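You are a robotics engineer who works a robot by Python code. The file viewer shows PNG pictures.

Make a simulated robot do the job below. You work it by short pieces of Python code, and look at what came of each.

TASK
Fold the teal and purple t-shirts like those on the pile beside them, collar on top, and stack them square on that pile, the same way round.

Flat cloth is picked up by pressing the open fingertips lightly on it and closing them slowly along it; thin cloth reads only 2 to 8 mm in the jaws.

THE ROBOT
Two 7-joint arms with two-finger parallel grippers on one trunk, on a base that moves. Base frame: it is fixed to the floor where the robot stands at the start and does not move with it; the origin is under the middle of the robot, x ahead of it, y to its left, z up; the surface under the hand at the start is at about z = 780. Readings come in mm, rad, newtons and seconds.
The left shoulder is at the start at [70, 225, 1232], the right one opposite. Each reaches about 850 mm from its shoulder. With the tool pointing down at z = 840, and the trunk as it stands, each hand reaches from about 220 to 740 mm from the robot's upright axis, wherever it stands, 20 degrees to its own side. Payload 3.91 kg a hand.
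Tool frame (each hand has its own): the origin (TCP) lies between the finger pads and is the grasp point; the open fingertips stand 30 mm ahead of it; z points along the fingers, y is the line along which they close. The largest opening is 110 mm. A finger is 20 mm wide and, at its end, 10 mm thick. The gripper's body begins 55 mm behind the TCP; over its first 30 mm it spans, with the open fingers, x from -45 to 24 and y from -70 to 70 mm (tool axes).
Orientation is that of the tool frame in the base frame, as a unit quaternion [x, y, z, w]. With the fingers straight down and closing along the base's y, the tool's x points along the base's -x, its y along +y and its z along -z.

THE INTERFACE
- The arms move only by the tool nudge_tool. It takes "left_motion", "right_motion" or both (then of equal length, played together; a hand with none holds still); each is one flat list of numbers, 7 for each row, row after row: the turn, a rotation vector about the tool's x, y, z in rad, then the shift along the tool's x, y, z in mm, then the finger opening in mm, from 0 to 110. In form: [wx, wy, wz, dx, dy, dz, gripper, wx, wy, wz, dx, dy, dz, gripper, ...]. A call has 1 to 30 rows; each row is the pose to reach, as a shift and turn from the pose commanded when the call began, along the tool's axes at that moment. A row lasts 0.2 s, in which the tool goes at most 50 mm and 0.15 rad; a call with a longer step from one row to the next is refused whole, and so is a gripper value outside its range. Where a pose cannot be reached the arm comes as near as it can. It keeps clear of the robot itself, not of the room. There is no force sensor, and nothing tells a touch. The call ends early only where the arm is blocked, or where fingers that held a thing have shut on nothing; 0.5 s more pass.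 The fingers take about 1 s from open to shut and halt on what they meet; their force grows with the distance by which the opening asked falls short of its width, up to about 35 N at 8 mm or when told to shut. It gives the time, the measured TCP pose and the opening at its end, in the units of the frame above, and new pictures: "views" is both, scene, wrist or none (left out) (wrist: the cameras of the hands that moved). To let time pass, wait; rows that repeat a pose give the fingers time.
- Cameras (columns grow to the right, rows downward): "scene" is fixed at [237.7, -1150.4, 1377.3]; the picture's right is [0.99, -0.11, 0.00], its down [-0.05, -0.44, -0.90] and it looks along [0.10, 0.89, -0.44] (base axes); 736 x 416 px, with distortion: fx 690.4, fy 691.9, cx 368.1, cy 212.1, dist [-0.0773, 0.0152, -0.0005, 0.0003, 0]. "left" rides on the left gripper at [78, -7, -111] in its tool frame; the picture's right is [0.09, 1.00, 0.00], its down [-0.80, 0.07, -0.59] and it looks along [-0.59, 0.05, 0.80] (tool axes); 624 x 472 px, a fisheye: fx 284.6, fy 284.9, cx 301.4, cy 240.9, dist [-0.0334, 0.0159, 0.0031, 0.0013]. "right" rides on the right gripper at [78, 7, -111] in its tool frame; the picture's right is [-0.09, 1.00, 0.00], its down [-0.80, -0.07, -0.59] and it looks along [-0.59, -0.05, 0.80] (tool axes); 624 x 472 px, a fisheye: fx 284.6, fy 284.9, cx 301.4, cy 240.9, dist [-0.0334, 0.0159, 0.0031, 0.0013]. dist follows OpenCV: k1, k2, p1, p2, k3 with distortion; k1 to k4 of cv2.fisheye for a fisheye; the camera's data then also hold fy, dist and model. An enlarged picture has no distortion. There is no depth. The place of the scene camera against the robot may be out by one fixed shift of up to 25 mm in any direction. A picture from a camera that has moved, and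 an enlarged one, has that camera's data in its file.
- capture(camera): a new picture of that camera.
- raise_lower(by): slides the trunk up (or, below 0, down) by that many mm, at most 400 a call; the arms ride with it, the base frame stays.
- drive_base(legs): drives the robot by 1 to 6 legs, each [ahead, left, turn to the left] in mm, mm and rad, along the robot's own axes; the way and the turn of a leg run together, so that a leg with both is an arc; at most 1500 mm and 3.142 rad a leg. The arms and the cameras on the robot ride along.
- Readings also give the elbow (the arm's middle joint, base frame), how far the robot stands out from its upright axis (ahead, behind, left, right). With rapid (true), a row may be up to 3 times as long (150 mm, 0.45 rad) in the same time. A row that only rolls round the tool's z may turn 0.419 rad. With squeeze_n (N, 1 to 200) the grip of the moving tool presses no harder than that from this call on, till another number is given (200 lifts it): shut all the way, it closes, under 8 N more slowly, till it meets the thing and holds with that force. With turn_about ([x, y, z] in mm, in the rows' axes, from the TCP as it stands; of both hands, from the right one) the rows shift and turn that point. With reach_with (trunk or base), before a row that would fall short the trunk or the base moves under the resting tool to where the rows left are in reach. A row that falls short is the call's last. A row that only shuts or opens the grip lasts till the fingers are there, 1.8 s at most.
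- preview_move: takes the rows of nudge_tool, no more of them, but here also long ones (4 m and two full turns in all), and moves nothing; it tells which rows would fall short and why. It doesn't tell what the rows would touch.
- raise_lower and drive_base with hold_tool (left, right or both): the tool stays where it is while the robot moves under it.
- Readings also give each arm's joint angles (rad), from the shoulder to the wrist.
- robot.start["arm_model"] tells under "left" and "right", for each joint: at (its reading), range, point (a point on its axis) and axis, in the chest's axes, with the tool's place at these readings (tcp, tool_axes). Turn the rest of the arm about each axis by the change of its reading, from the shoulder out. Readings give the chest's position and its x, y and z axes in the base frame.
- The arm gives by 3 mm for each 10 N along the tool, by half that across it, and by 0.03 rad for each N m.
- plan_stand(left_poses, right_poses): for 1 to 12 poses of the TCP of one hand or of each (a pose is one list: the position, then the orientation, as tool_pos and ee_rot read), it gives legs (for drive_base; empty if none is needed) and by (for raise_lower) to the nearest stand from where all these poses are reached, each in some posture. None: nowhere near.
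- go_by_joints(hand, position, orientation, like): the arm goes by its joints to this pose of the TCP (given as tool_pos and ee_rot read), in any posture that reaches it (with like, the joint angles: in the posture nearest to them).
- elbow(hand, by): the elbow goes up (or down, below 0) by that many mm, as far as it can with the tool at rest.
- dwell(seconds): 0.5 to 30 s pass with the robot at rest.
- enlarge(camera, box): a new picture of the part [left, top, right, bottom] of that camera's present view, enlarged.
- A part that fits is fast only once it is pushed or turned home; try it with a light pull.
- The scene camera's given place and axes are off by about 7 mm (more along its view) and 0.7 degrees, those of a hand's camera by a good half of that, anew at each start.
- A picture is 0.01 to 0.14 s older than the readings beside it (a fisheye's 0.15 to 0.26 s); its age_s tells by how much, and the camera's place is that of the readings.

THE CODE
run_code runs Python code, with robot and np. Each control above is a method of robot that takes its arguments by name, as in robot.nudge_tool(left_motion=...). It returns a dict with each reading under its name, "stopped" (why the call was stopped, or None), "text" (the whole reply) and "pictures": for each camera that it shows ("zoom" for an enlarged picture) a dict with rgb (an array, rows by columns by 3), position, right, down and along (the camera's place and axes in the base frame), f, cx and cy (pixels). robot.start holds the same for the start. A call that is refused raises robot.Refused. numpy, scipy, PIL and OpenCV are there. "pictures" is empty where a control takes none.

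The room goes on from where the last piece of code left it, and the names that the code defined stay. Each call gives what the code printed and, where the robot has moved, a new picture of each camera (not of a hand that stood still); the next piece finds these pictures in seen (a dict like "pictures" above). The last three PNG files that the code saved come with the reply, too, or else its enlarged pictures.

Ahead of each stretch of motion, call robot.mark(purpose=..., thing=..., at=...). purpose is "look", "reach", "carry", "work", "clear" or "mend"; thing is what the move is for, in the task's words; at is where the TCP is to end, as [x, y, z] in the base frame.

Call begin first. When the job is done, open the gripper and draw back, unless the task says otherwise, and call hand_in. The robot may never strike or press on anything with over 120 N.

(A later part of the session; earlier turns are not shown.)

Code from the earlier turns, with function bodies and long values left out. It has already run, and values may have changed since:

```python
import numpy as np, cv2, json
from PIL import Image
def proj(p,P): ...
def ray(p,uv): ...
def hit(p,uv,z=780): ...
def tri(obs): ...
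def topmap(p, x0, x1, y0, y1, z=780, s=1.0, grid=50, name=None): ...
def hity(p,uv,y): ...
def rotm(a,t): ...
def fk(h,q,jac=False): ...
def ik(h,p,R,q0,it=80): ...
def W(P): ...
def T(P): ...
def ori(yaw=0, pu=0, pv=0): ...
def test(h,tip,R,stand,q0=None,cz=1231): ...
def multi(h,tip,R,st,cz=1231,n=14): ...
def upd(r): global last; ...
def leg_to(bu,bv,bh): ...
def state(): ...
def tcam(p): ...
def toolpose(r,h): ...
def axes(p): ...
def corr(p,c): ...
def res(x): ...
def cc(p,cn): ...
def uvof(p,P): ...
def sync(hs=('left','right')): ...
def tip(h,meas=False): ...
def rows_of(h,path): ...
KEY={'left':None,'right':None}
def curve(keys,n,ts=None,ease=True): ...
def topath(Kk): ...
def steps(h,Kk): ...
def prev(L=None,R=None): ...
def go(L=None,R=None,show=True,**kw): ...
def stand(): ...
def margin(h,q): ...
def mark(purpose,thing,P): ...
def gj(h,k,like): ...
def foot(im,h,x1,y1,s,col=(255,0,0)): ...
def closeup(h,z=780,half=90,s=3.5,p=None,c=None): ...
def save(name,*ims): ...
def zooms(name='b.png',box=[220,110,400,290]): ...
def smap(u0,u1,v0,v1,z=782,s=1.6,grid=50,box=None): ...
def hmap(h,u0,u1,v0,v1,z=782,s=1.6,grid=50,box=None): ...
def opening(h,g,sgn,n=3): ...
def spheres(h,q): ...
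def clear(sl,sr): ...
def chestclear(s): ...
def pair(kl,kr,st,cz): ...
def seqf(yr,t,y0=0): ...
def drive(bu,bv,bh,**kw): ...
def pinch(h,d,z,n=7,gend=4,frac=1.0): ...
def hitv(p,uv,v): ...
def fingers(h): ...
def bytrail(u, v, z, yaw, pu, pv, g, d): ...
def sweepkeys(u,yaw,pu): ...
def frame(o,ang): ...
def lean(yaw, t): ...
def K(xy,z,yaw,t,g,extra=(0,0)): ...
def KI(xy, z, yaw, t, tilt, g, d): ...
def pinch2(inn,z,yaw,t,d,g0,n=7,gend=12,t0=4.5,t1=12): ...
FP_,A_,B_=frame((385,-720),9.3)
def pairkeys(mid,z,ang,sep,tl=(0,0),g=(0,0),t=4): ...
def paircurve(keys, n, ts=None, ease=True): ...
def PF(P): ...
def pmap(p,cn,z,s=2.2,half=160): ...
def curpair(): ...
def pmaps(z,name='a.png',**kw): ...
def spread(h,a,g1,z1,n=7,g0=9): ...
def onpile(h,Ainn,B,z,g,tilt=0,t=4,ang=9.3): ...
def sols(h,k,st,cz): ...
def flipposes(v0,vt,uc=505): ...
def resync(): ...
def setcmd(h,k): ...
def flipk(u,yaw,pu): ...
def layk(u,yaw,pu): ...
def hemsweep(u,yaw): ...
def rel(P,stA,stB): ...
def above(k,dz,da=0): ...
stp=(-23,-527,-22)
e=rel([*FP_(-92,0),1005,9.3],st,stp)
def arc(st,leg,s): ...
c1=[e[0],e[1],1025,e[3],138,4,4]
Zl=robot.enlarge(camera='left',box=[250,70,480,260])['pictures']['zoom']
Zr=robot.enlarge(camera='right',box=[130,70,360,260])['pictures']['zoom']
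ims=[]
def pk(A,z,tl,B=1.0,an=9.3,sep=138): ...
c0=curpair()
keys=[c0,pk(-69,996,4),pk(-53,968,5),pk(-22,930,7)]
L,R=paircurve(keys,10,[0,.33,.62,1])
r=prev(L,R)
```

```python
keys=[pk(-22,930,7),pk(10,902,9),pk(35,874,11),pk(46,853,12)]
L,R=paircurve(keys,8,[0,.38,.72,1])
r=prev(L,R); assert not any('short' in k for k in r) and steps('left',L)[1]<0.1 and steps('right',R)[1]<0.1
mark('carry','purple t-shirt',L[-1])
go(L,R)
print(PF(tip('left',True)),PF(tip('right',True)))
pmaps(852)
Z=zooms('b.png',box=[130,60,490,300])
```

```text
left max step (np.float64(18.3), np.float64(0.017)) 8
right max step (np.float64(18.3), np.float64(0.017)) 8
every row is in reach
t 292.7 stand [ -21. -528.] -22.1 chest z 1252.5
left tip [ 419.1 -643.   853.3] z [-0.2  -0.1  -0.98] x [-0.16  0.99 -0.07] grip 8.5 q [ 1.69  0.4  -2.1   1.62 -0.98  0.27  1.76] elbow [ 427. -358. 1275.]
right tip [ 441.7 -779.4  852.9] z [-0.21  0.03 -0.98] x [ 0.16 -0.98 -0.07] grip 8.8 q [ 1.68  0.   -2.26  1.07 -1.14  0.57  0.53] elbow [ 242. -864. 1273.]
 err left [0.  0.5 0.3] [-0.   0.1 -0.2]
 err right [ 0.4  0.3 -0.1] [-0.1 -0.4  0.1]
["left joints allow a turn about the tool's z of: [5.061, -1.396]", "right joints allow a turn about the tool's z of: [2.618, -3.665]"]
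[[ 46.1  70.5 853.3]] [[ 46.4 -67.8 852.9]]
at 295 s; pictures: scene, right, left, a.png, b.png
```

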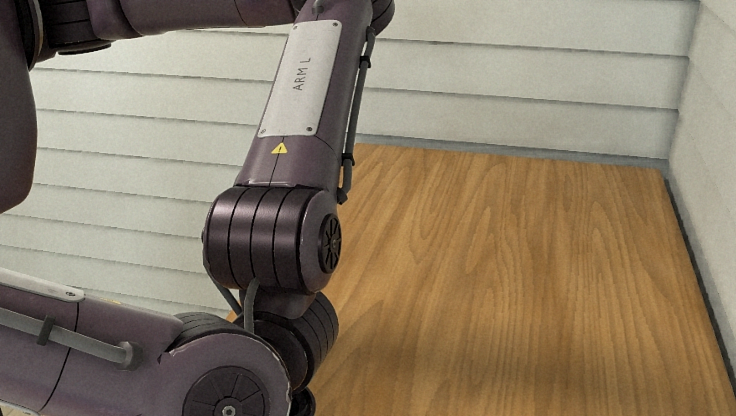

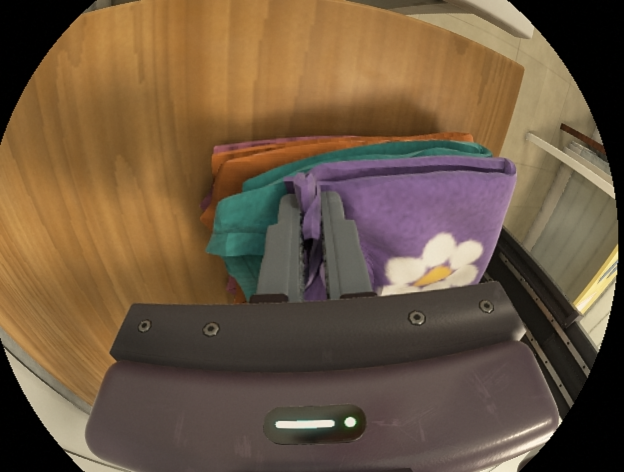

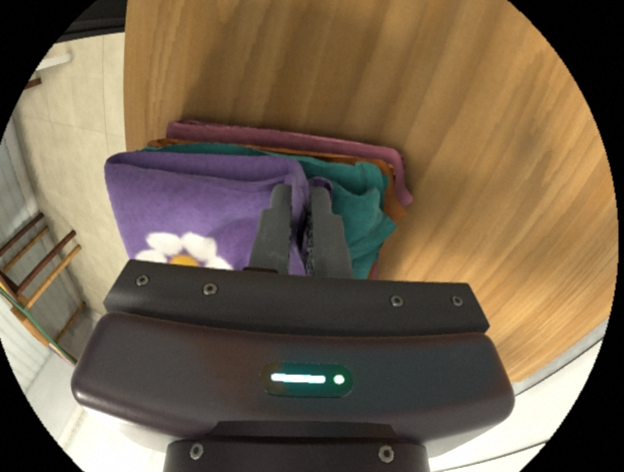

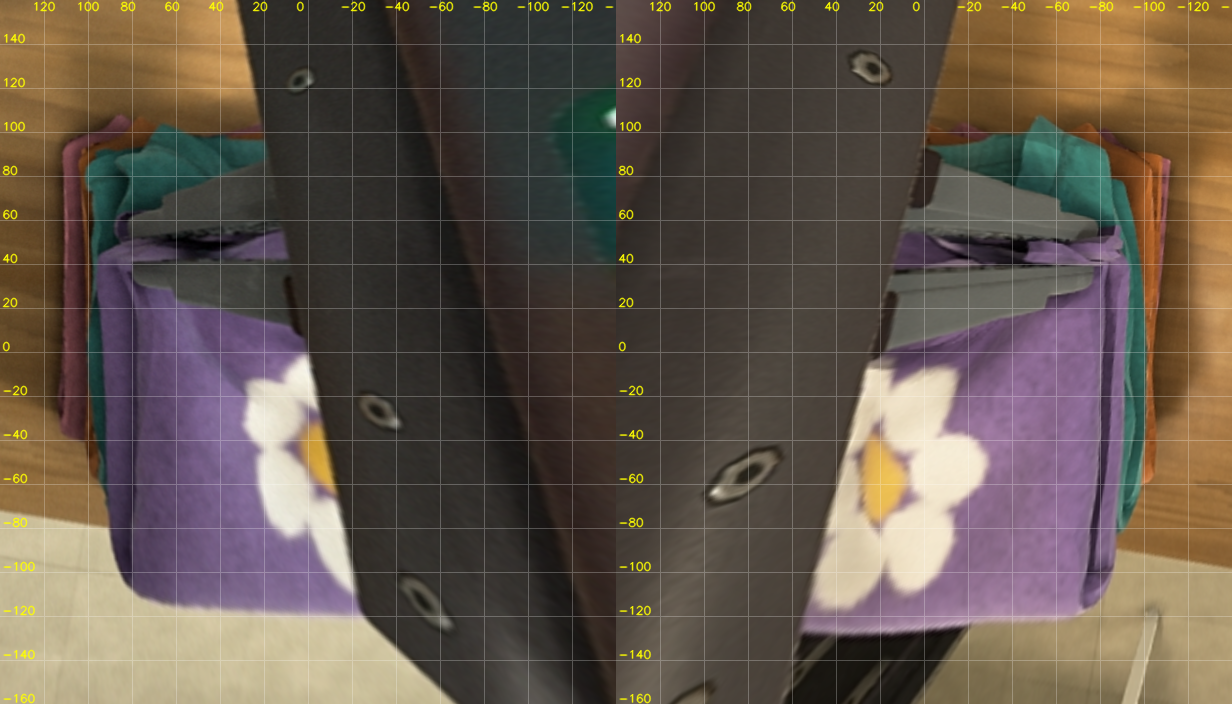

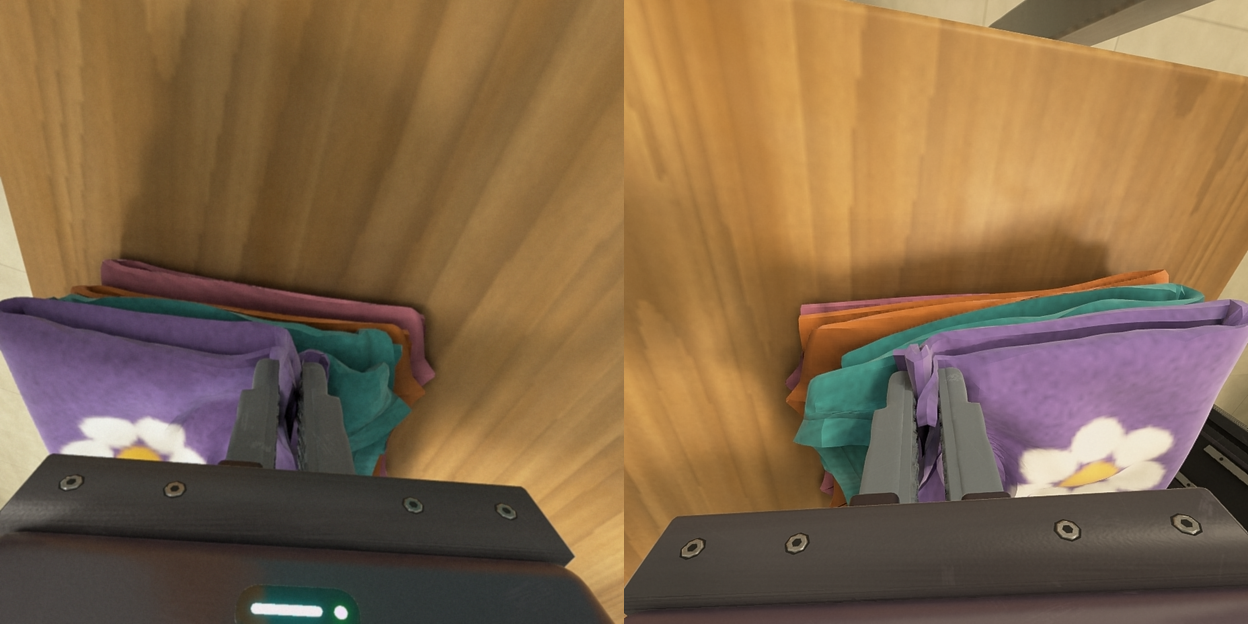

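```python
an=9.3; dP=-A_
iL=FP_(42.5,69.5); iR=FP_(42.5,-68.5)
def rk(inn,z,yaw,g,tl,gc=None):
    k=KI(inn,z,yaw,4,tl,max(g,10),dP); k[6]=g if gc is None else gc; return k
kL=rk(iL,843,an-90,10,12,0); kR=rk(iR,843,an+90,10,12,0)
print(KEY,kL,kR)
L=curve([KEY['left'],kL],3); R=curve([KEY['right'],kR],3)
r=prev(L,R); assert not any('short' in k for k in r) and steps('left',L)[1]<0.1 and steps('right',R)[1]<0.1
mark('carry','purple t-shirt',L[-1])
go(L,R); print(PF(np.array(fingers('left'))),PF(np.array(fingers('right'))))
```

```text
{'left': array([ 419.08, -643.49,  853.  ,  -80.7 ,  -11.2 ,   -5.89,    0.  ]), 'right': array([ 441.38, -779.67,  853.  ,   99.3 ,  -12.49,    2.01,    0.  ])} [np.float64(420.5502777439868), np.float64(-643.8398664067847), np.float64(841.9641247009715), -80.7, np.float64(-11.195853312468243), np.float64(-5.886668718867563), 0] [np.float64(442.8287570050761), np.float64(-779.8865406128148), np.float64(841.9619481394244), 99.3, np.float64(-12.488683881295131), np.float64(2.008177012386896), 0]
left max step (np.float64(4.6), np.float64(0.0)) 3
right max step (np.float64(4.6), np.float64(0.0)) 3
every row is in reach
t 298.9 stand [ -21. -528.] -22.1 chest z 1252.7
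left tip [ 420.6 -643.7  843.9] z [-0.2  -0.1  -0.97] x [-0.16  0.99 -0.07] grip 8.5 q [ 1.66  0.4  -2.1   1.6  -0.96  0.26  1.75] elbow [ 427. -361. 1269.]
right tip [ 442.7 -780.1  844. ] z [-0.21  0.03 -0.98] x [ 0.16 -0.99 -0.07] grip 8.8 q [ 1.66 -0.01 -2.27  1.04 -1.14  0.58  0.52] elbow [ 244. -860. 1266.]
 err left [0.1 0.1 1.9] [-0.1  0.2 -0.2]
 err right [-0.1 -0.2  2. ] [-0.2 -0.3  0. ]
["left joints allow a turn about the tool's z of: [5.061, -1.396]", "right joints allow a turn about the tool's z of: [2.618, -3.665]"]
[[ 43.9  69.8 845. ]
 [ 51.9  69.5 843. ]] [[ 51.7 -68.2 843. ]
 [ 42.4 -68.8 845. ]]
at 299 s; pictures: scene, right, left
```

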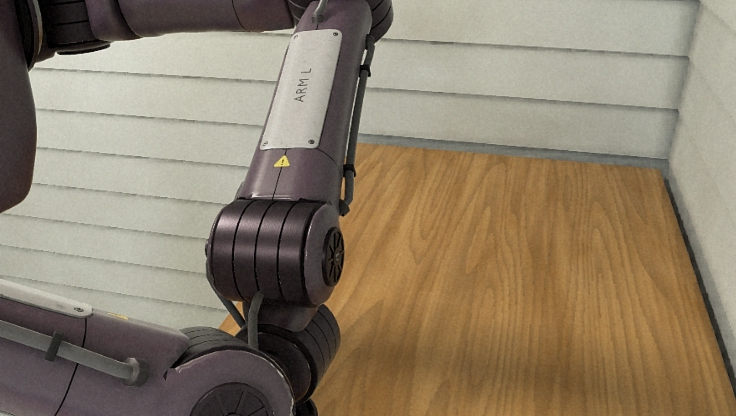

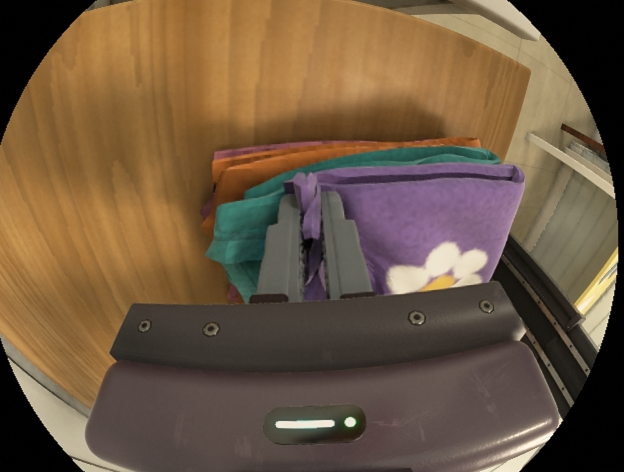

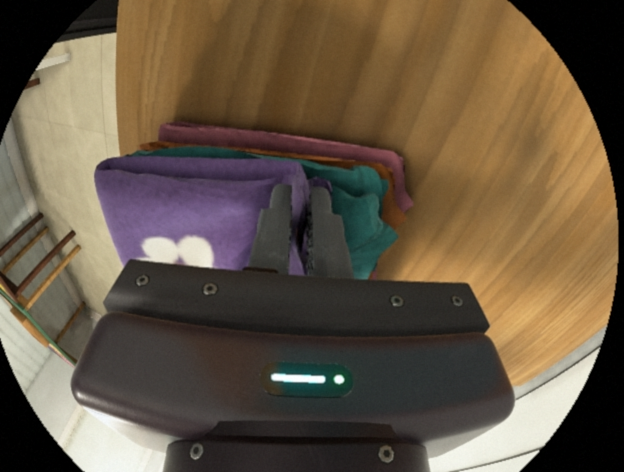

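```python
def unp(inn,yaw,z=843.3):
    return np.array([rk(inn,z,yaw,g,4.5+7.5*((58-g)/46)**2) for g in (16,23,30,37,44,51,58,58)])
L=unp(iL,an-90); R=unp(iR,an+90)
r=prev(L,R); assert not any('short' in k for k in r) and steps('left',L)[1]<0.1 and steps('right',R)[1]<0.1
mark('work','purple t-shirt',L[-1])
go(L,R); print(PF(np.array(fingers('left'))),PF(np.array(fingers('right'))))
pmaps(850)
Z=zooms('b.png',box=[170,90,450,300])
```

```text
left max step (np.float64(3.4), np.float64(0.033)) 8
right max step (np.float64(3.4), np.float64(0.033)) 8
every row is in reach
t 302.5 stand [ -21. -528.] -22.1 chest z 1252.5
left tip [ 444.  -639.8  841.5] z [-0.07 -0.08 -0.99] x [-0.16  0.98 -0.07] grip 58.2 q [ 1.68  0.39 -2.12  1.62 -0.97  0.14  1.78] elbow [ 427. -364. 1274.]
right tip [ 465.3 -776.4  841.1] z [-0.09  0.06 -0.99] x [ 0.16 -0.98 -0.07] grip 57.5 q [ 1.66  0.05 -2.22  1.1  -1.05  0.46  0.56] elbow [ 238. -876. 1266.]
 err left [-0.2  0.2  0.4] [0.  0.2 0.1]
 err right [-1.2 -0.5  0.1] [0.2 0.2 0.2]
["left joints allow a turn about the tool's z of: [5.061, -1.396]", "right joints allow a turn about the tool's z of: [2.793, -3.84]"]
[[ 41.9  70.2 844. ]
 [100.6  69.7 839. ]] [[ 99.3 -67.9 839. ]
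 [ 41.5 -68.6 843. ]]
at 304 s; pictures: scene, right, left, a.png, b.png
```

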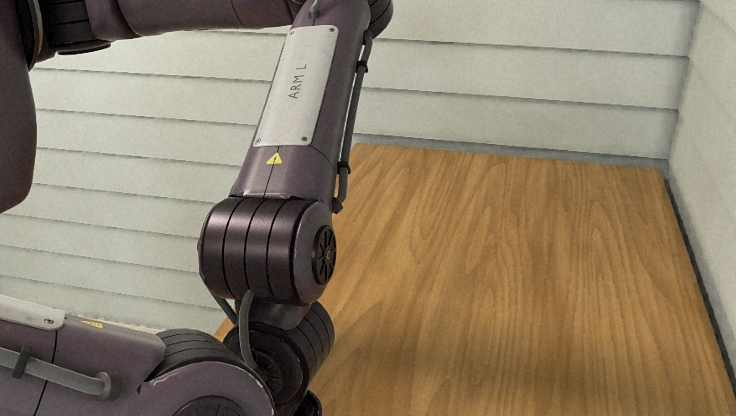

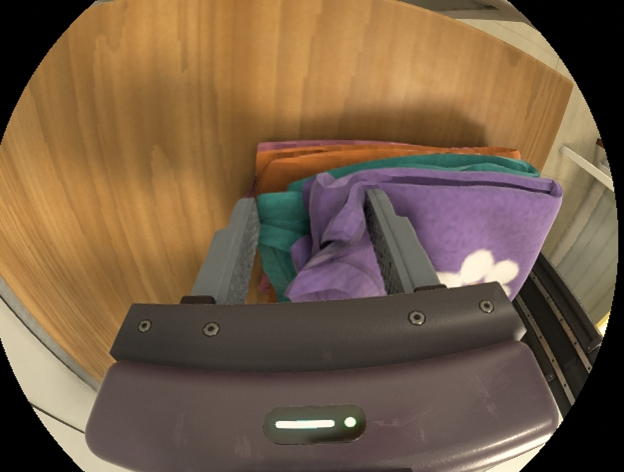

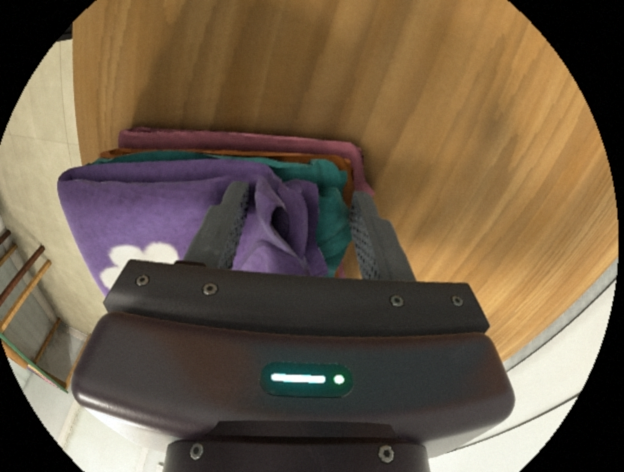

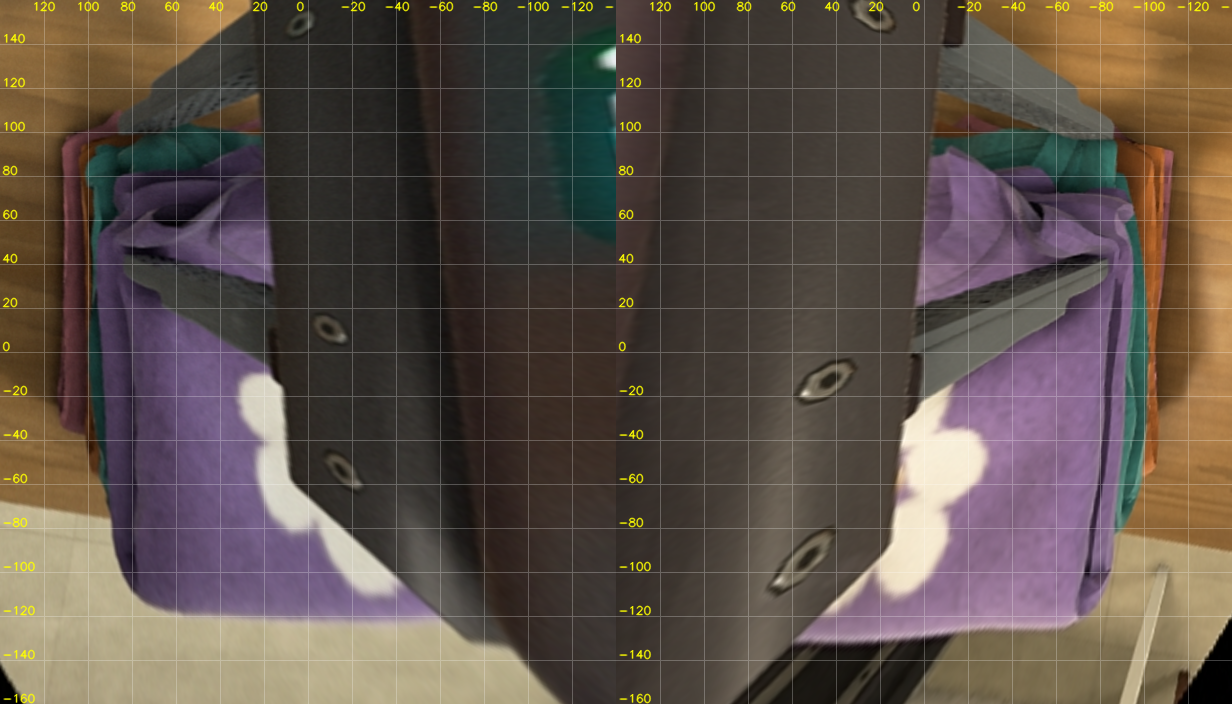

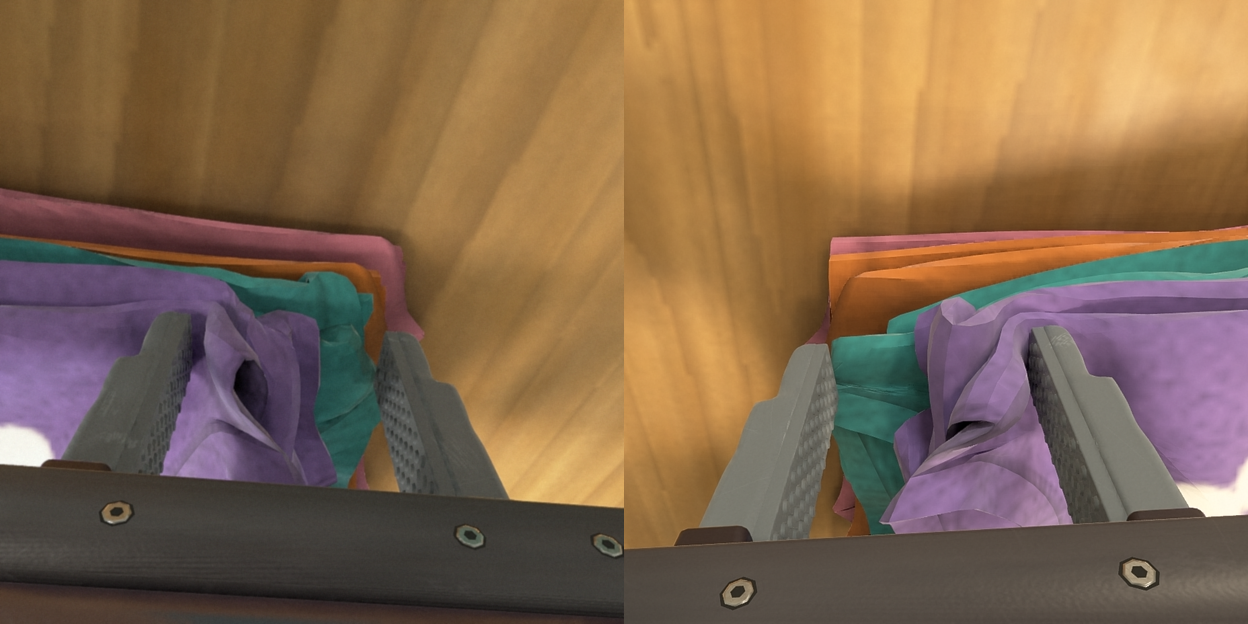

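```python
Z={h:robot.enlarge(camera=h,box=[220,130,400,300])['pictures']['zoom'] for h in('left','right')}
def pmap2(p,cn,z,A0,A1,B0,B1,s=6,grid=10):
    q=cc(p,cn); Rp=np.array([[A_[0],A_[1],0],[B_[0],B_[1],0],[0,0,1]]); q=dict(q)
    q['position']=Rp@(q['position']-[385,-720,0])
    for k in('right','down','along'): q[k]=Rp@q[k]
    return topmap(q,A0,A1,B0,B1,z=z,s=s,grid=grid)
save('a.png',pmap2(Z['left'],'left',842,20,130,10,110),pmap2(Z['right'],'right',842,20,130,-110,-10))
save('b.png',Z['left']['rgb'],Z['right']['rgb'])
for h in Z: print(PF(cc(Z[h],h)['position']))
```

```text
[[ 77.3 155.7 977.8]]
[[  78.1 -155.   966.5]]
at 308 s; pictures: a.png, b.png
```

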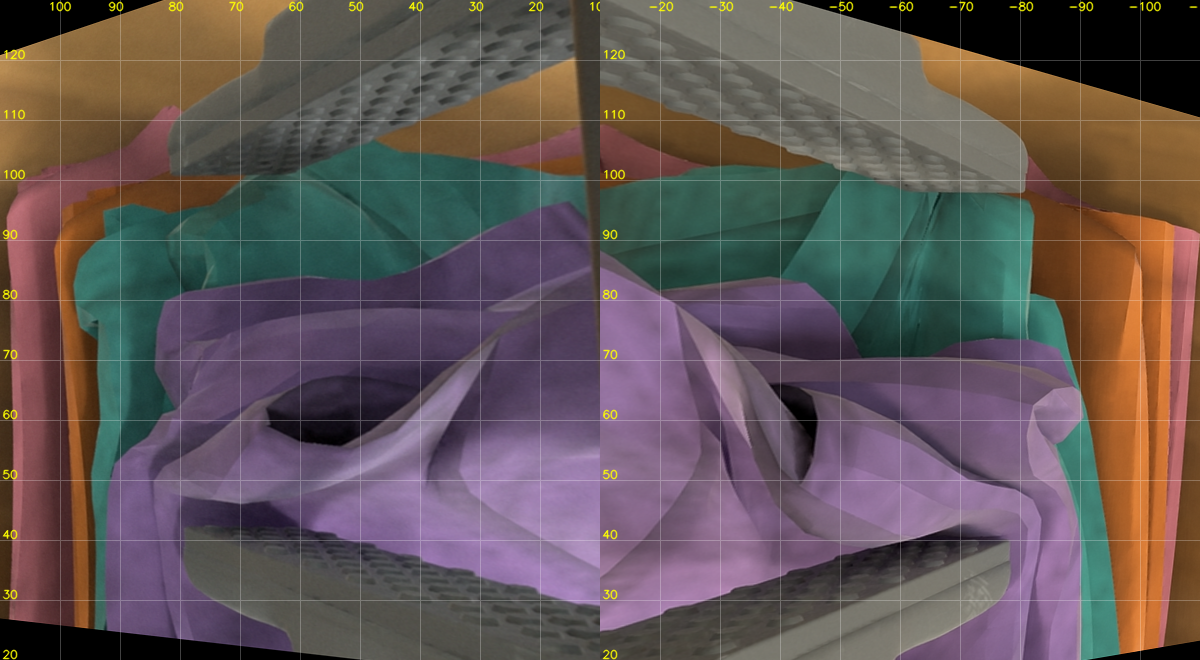

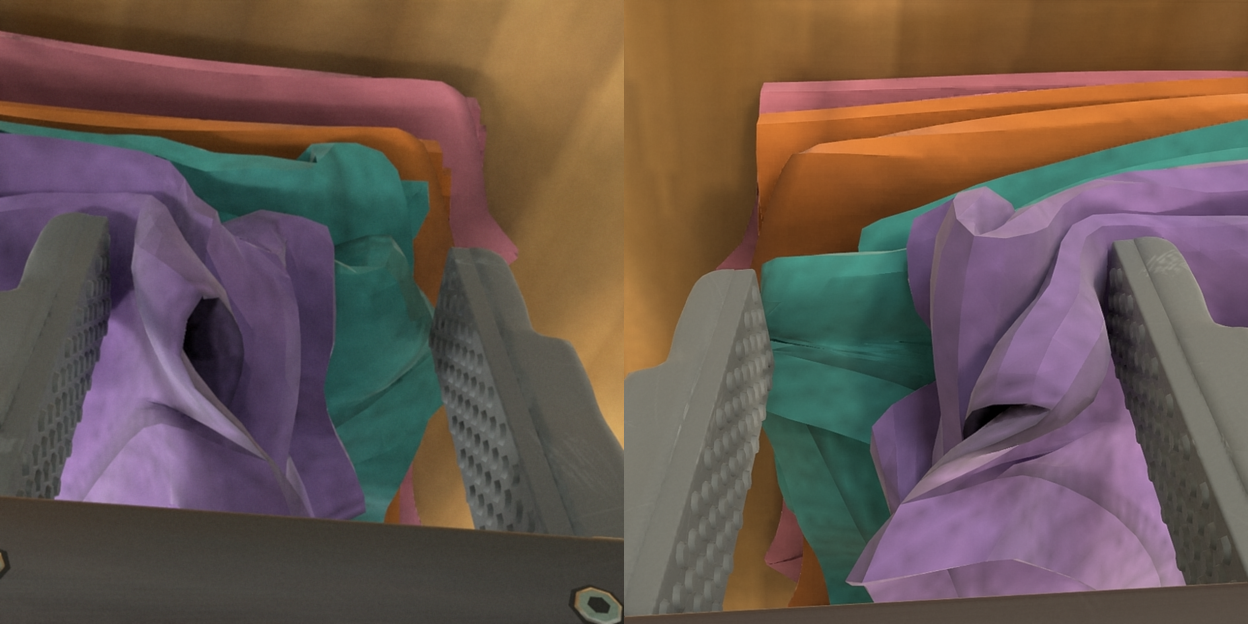

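```python
def ok(h,Ai,z,g,tl):
    return onpile(h,Ai,69.5 if h=='left' else -70.5,z,g,tl)
kl=[KEY['left'],ok('left',42.5,858,48,2),ok('left',42,863,30,5),ok('left',40,852,29,9),ok('left',39,841,29,12)]
kr=[KEY['right'],ok('right',42.5,859,46,2),ok('right',41,864,26,6),ok('right',38,852,25,11),ok('right',37,841,25,14)]
ts=[0,.28,.56,.8,1]
L=curve(kl,9,ts,ease=False); R=curve(kr,9,ts,ease=False)
r=prev(L,R); assert not any('short' in k for k in r) and steps('left',L)[1]<0.1 and steps('right',R)[1]<0.1
mark('work','purple t-shirt hem',L[-1])
go(L,R); print(PF(np.array(fingers('left'))),PF(np.array(fingers('right'))))
Z={h:robot.enlarge(camera=h,box=[220,130,400,300])['pictures']['zoom'] for h in('left','right')}
save('a.png',pmap2(Z['left'],'left',842,20,130,10,110),pmap2(Z['right'],'right',842,20,130,-110,-10))
save('b.png',Z['left']['rgb'],Z['right']['rgb'])
```

```text
left max step (np.float64(8.5), np.float64(0.034)) 9
right max step (np.float64(9.2), np.float64(0.042)) 9
every row is in reach
t 313.5 stand [ -21. -528.] -22.1 chest z 1252.4
left tip [ 427.5 -642.5  840. ] z [-0.19 -0.1  -0.98] x [-0.16  0.98 -0.08] grip 29.2 q [ 1.66  0.39 -2.11  1.58 -0.96  0.26  1.74] elbow [ 428. -362. 1268.]
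right tip [ 445.4 -781.   838.8] z [-0.25  0.03 -0.97] x [ 0.16 -0.98 -0.07] grip 24.5 q [ 1.62 -0.07 -2.3   0.93 -1.18  0.64  0.46] elbow [ 250. -844. 1255.]
 err left [1.2 0.5 2. ] [-0.3 -0.2 -0. ]
 err right [0.6 0.5 0.9] [-0.  -0.2  0.1]
["left joints allow a turn about the tool's z of: [4.887, -1.396]", "right joints allow a turn about the tool's z of: [2.793, -3.665]"]
[[ 39.8  69.5 843. ]
 [ 69.   68.8 837. ]] [[ 61.5 -69.9 836. ]
 [ 38.2 -70.1 842. ]]
at 314 s; pictures: scene, right, left, a.png, b.png
```

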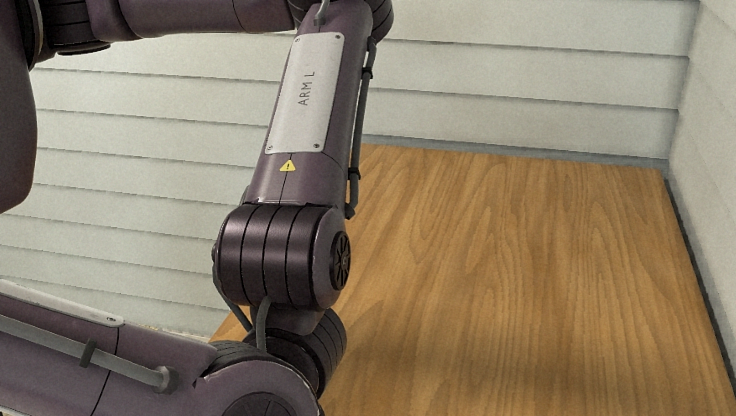

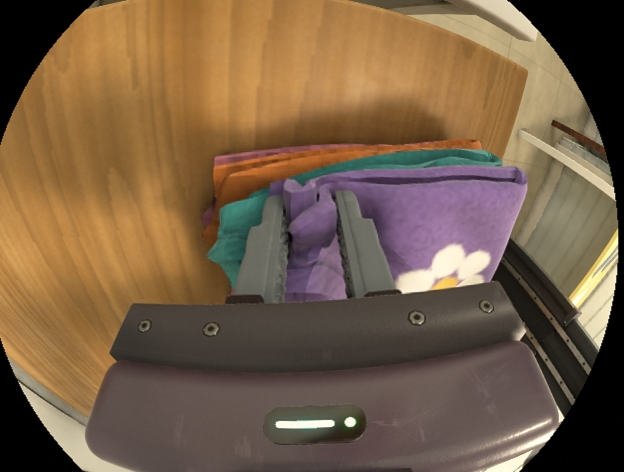

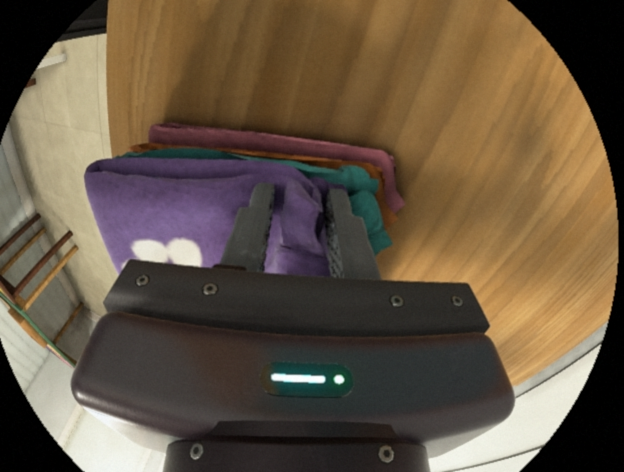

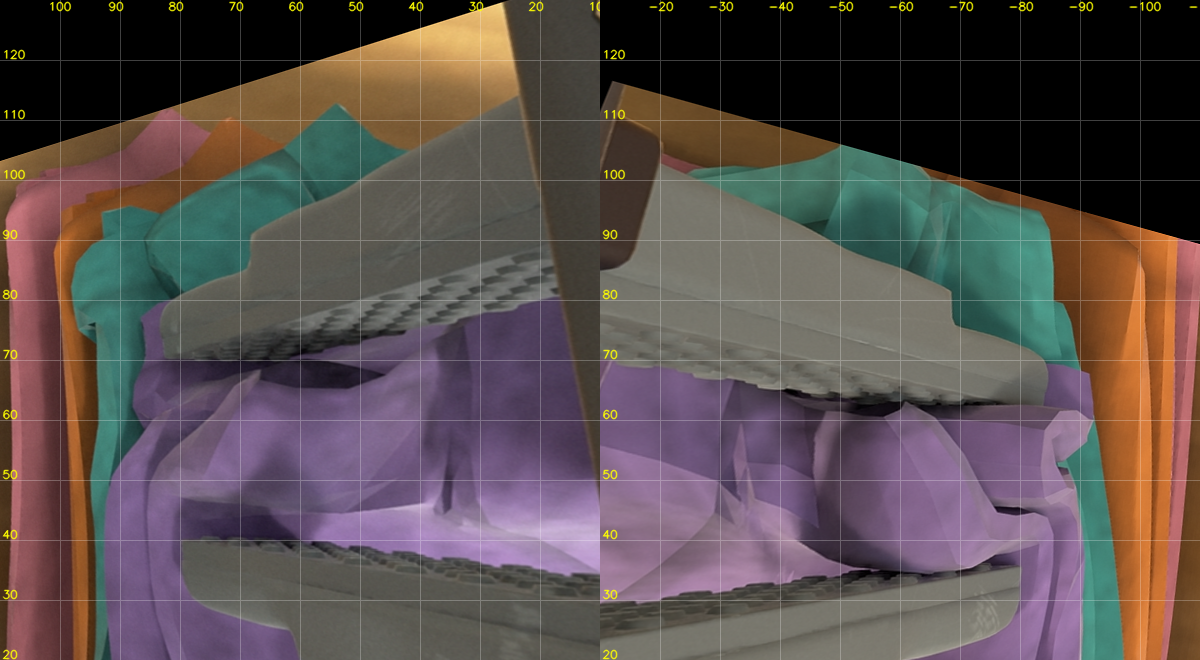

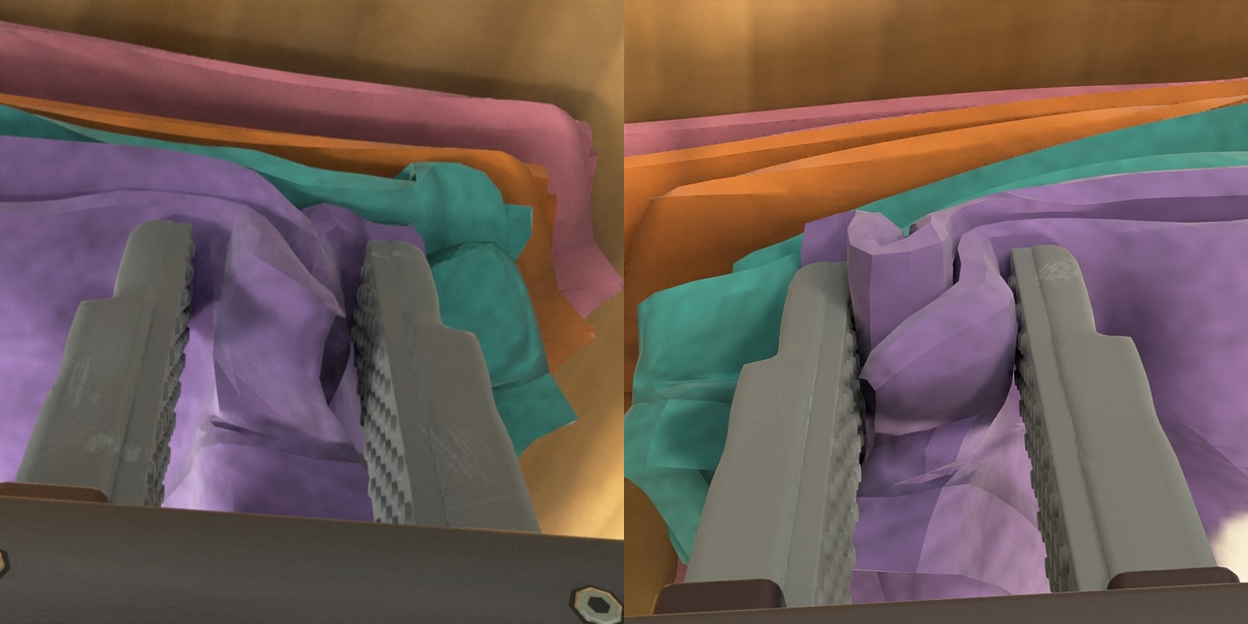

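```python
def sp(h,Ai,zi0,zi1,g0,g1,zo0,zo1,n=7):
    out=[]
    for s in list(np.arange(1,n+1)/n)+[1]:
        g=g0+(g1-g0)*s; zi=zi0+(zi1-zi0)*s; zo=zo0+(zo1-zo0)*s**0.7
        out.append(ok(h,Ai,zi,g,np.degrees(np.arcsin((zi-zo)/g))))
    return np.array(out)
L=sp('left',39,841,840.5,29,61,835,830.5); R=sp('right',37,840.5,840,25,62,834,829.5)
print(L.round(1)[[0,-1]],R.round(1)[[0,-1]])
r=prev(L,R); assert not any('short' in k for k in r) and steps('left',L)[1]<0.1 and steps('right',R)[1]<0.1
mark('work','purple t-shirt hem',L[-1])
go(L,R); print(PF(np.array(fingers('left'))),PF(np.array(fingers('right'))))
Z={h:robot.enlarge(camera=h,box=[200,120,420,300])['pictures']['zoom'] for h in('left','right')}
save('a.png',pmap2(Z['left'],'left',842,20,130,10,110),pmap2(Z['right'],'right',842,20,130,-110,-10))
save('b.png',Z['left']['rgb'],Z['right']['rgb'])
```

```text
[[ 428.5 -642.7  837.4  -80.7  -11.4   -5.9   33.6]
 [ 442.  -640.6  835.5  -80.7   -8.7   -5.5   61. ]] [[ 447.3 -781.   836.6   99.3  -15.     1.6   30.3]
 [ 463.  -778.4  834.8   99.3  -10.3    2.4   62. ]]
left max step (np.float64(2.4), np.float64(0.009)) 8
right max step (np.float64(3.1), np.float64(0.02)) 8
every row is in reach
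t 319.8 stand [ -21. -528.] -22.1 chest z 1252.2
left tip [ 442.3 -640.5  836. ] z [-0.16 -0.1  -0.98] x [-0.16  0.98 -0.07] grip 61.2 q [ 1.66  0.39 -2.12  1.56 -0.96  0.24  1.72] elbow [ 428. -363. 1267.]
right tip [ 462.4 -778.5  835. ] z [-0.18  0.04 -0.98] x [ 0.16 -0.98 -0.07] grip 61.8 q [ 1.62 -0.05 -2.28  0.92 -1.13  0.58  0.48] elbow [ 249. -847. 1253.]
 err left [0.3 0.2 0.5] [-0.2  0.4 -0. ]
 err right [-0.6 -0.1  0.3] [-0.1  0.2  0.2]
["left joints allow a turn about the tool's z of: [4.887, -1.396]", "right joints allow a turn about the tool's z of: [2.793, -3.665]"]
[[ 38.8  69.7 841. ]
 [ 99.4  68.8 831. ]] [[ 97.  -69.6 830. ]
 [ 36.  -70.8 840. ]]
at 321 s; pictures: scene, right, left, a.png, b.png
```

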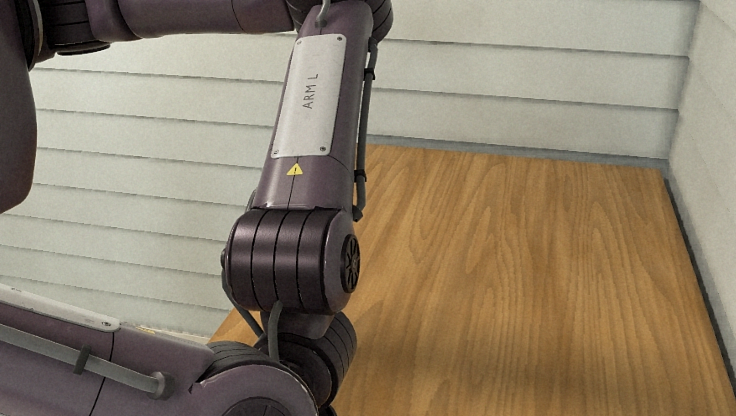

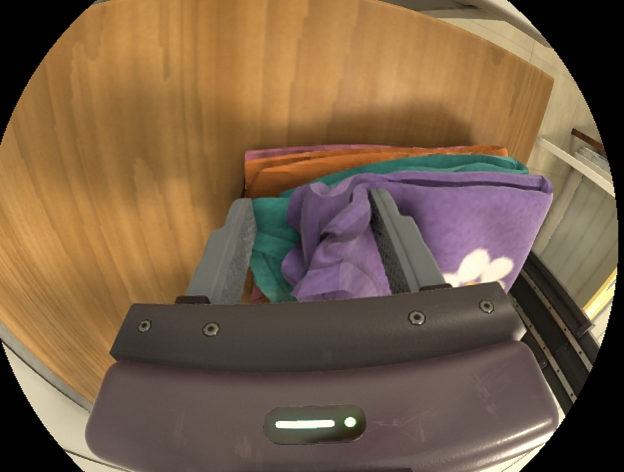

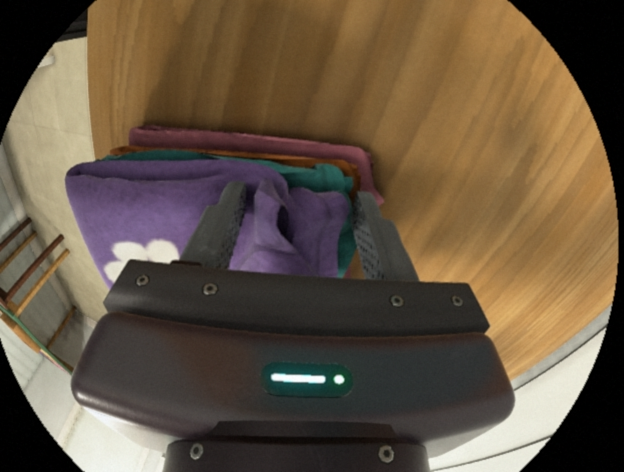

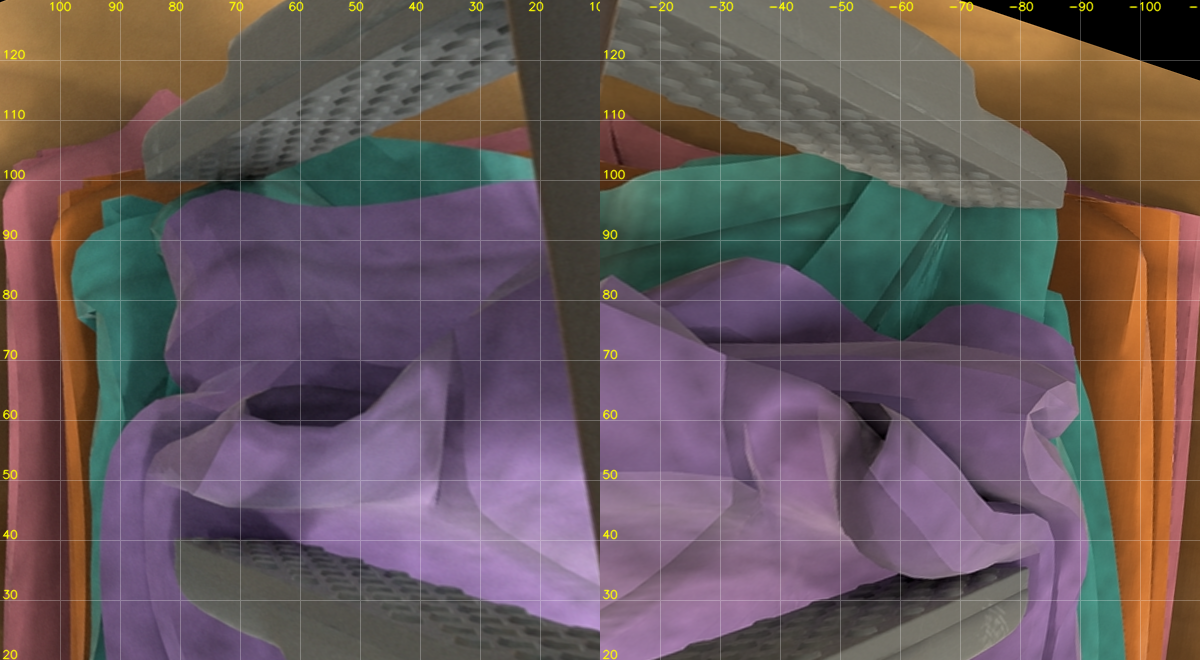

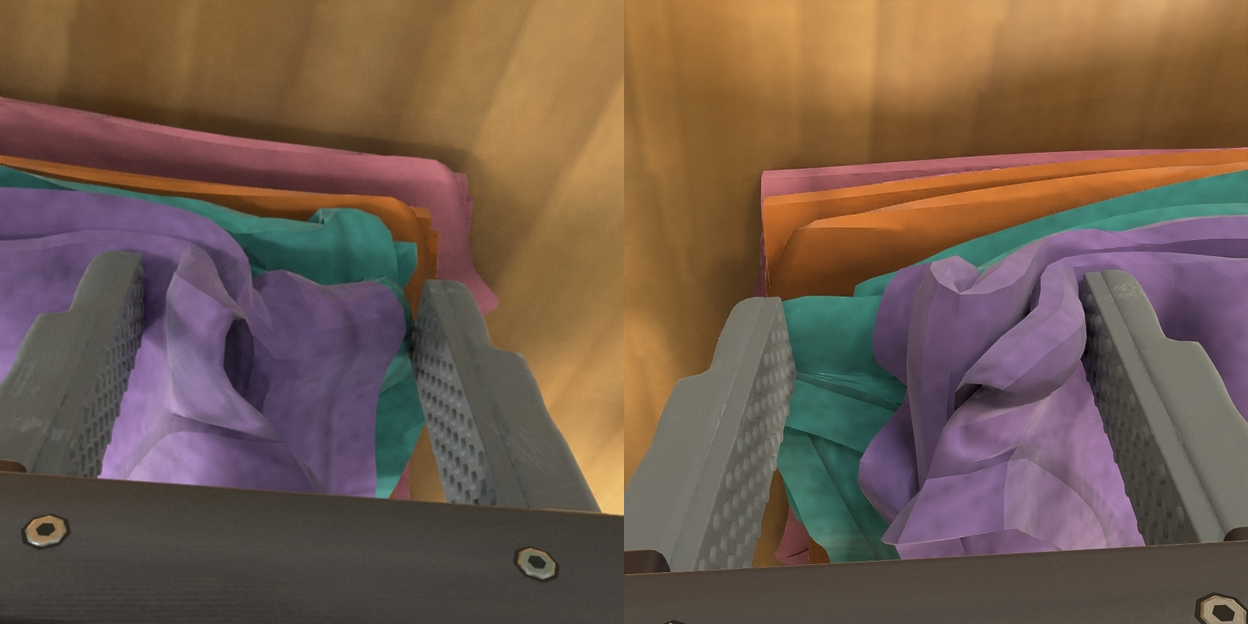

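```python
kl=[KEY['left'],ok('left',36,868,64,7),ok('left',10,925,70,2)]
kr=[KEY['right'],ok('right',33,868,65,8),ok('right',10,925,70,2)]
L=curve(kl,7,[0,.4,1]); R=curve(kr,7,[0,.4,1])
r=prev(L,R); assert not any('short' in k for k in r) and steps('left',L)[1]<0.1 and steps('right',R)[1]<0.1
mark('clear','purple t-shirt',L[-1])
go(L,R)
Z={h:robot.enlarge(camera=h,box=[140,70,480,310])['pictures']['zoom'] for h in('left','right')}
save('a.png',pmap(Z['left'],'left',858,s=2.6),pmap(Z['right'],'right',858,s=2.6))
save('b.png',Z['left']['rgb'],Z['right']['rgb'])
```

```text
left max step (np.float64(18.5), np.float64(0.025)) 7
right max step (np.float64(18.4), np.float64(0.03)) 7
every row is in reach
t 325.7 stand [ -21. -528.] -22.1 chest z 1253.1
left tip [ 418.3 -643.6  923.7] z [-0.02 -0.08 -1.  ] x [-0.16  0.98 -0.07] grip 70.0 q [ 1.86  0.42 -2.03  1.83 -1.1   0.17  1.94] elbow [ 421. -351. 1323.]
right tip [ 440.6 -782.2  923.8] z [-0.05  0.07 -1.  ] x [ 0.16 -0.98 -0.07] grip 69.8 q [ 1.83  0.25 -2.09  1.42 -1.14  0.39  0.62] elbow [ 205. -926. 1319.]
 err left [ 0.1  0.6 -0.1] [-0.1 -0.1 -0.1]
 err right [-0.2  0.   0. ] [ 0.1 -0.1  0.1]
["left joints allow a turn about the tool's z of: [5.236, -1.222]", "right joints allow a turn about the tool's z of: [2.443, -3.84]"]
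at 326 s; pictures: scene, right, left, a.png, b.png
```

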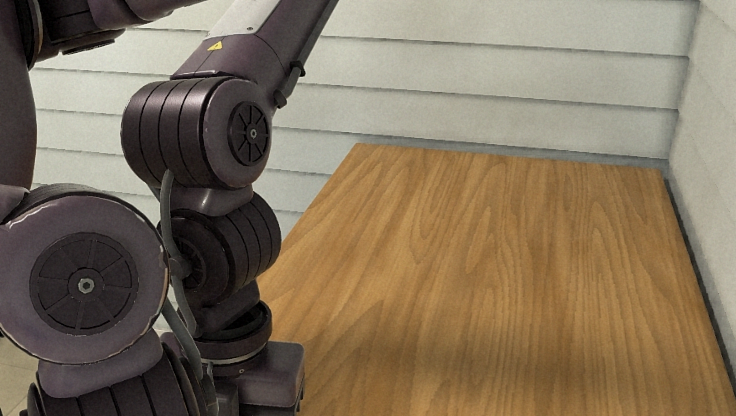

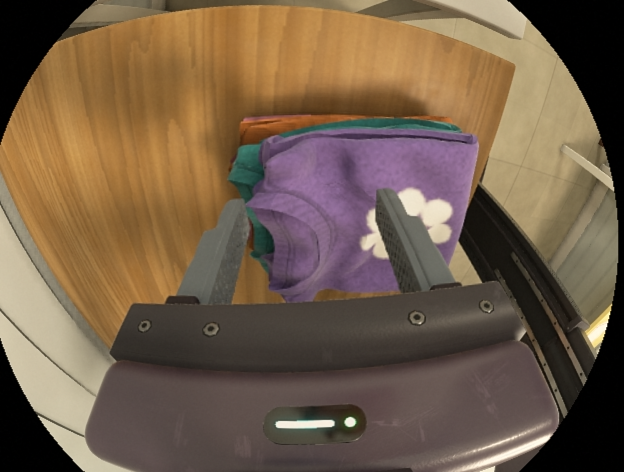

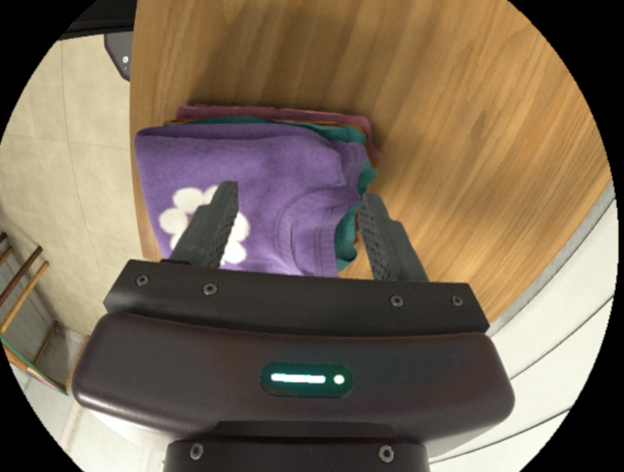

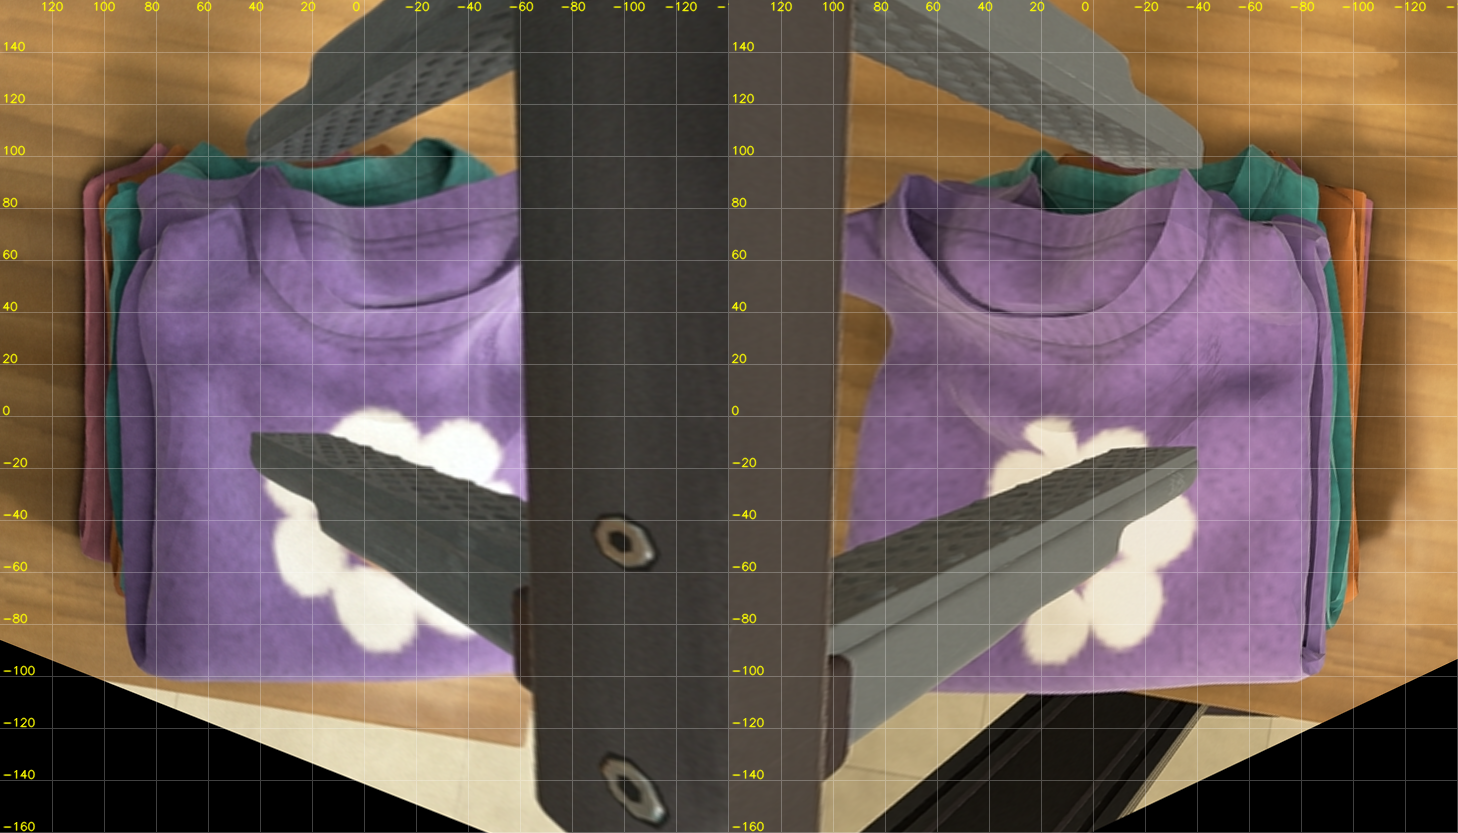

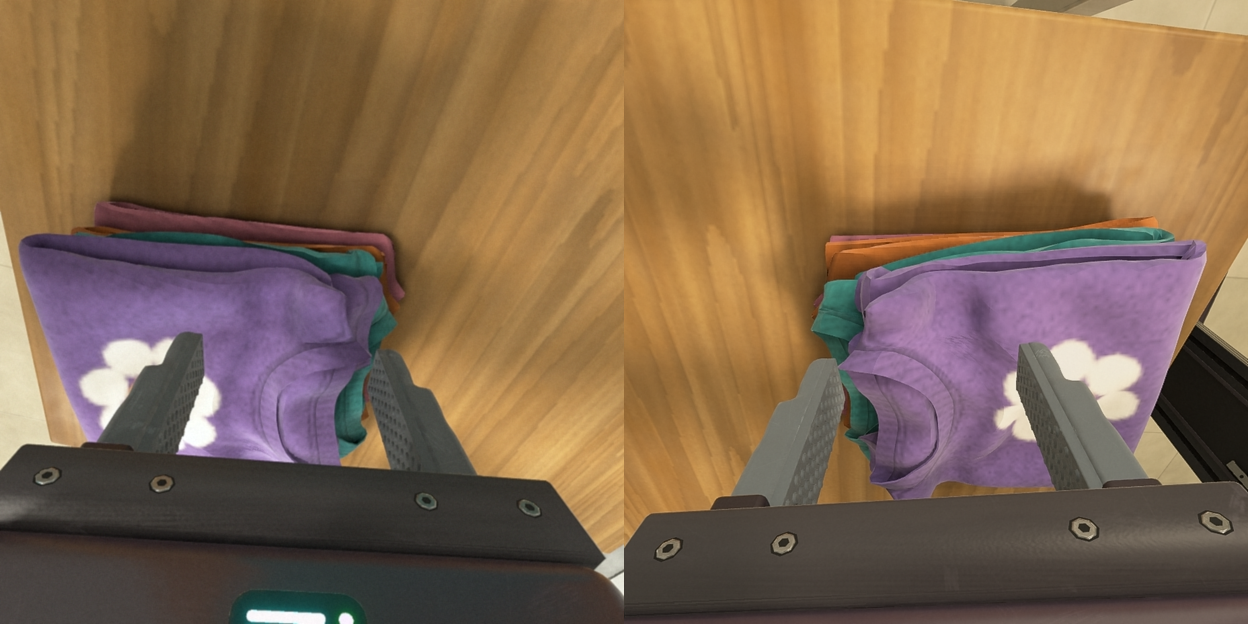

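```python
zl=cc(Z['left'],'left'); zr=cc(Z['right'],'right')
for nm,a1,a2 in [('collar front inner',(279,415),(313,430)),('collar front outer',(260,410),(333,425)),('left collar tip',(362,343),(249,484)),('hem-left?',(383,283),(229,433))]:
    X,e_=tri([(zl,a1),(zr,a2)]); print(nm,PF(X),np.round(e_,1))
import cv2
def pm(p,cn,z,s=3):
    q=cc(p,cn); Rp=np.array([[A_[0],A_[1],0],[B_[0],B_[1],0],[0,0,1]]); q=dict(q)
    q['position']=Rp@(q['position']-[385,-720,0])
    for k in('right','down','along'): q[k]=Rp@q[k]
    return topmap(q,0,120,-110,110,z=z,s=s,grid=20)
ZZ={h:robot.enlarge(camera=h,box=bx)['pictures']['zoom'] for h,bx in(('left',[240,100,420,290]),('right',[210,110,390,310]))}
rows=[np.hstack([pm(ZZ['left'],'left',z),pm(ZZ['right'],'right',z)]) for z in (862,874,886)]
Image.fromarray(np.vstack(rows)).save('a.png')
save('b.png',ZZ['left']['rgb'],ZZ['right']['rgb'])
```

```text
collar front inner [[ 41.7   3.4 878.5]] [2.2 2.2]
collar front outer [[ 29.2   3.3 875.5]] [2.5 2.5]
left collar tip [[ 86.5  55.7 873.1]] [1. 1.]
hem-left? [[107.2  65.4 806.2]] [2.6 2.6]
at 326 s; pictures: a.png, b.png
```

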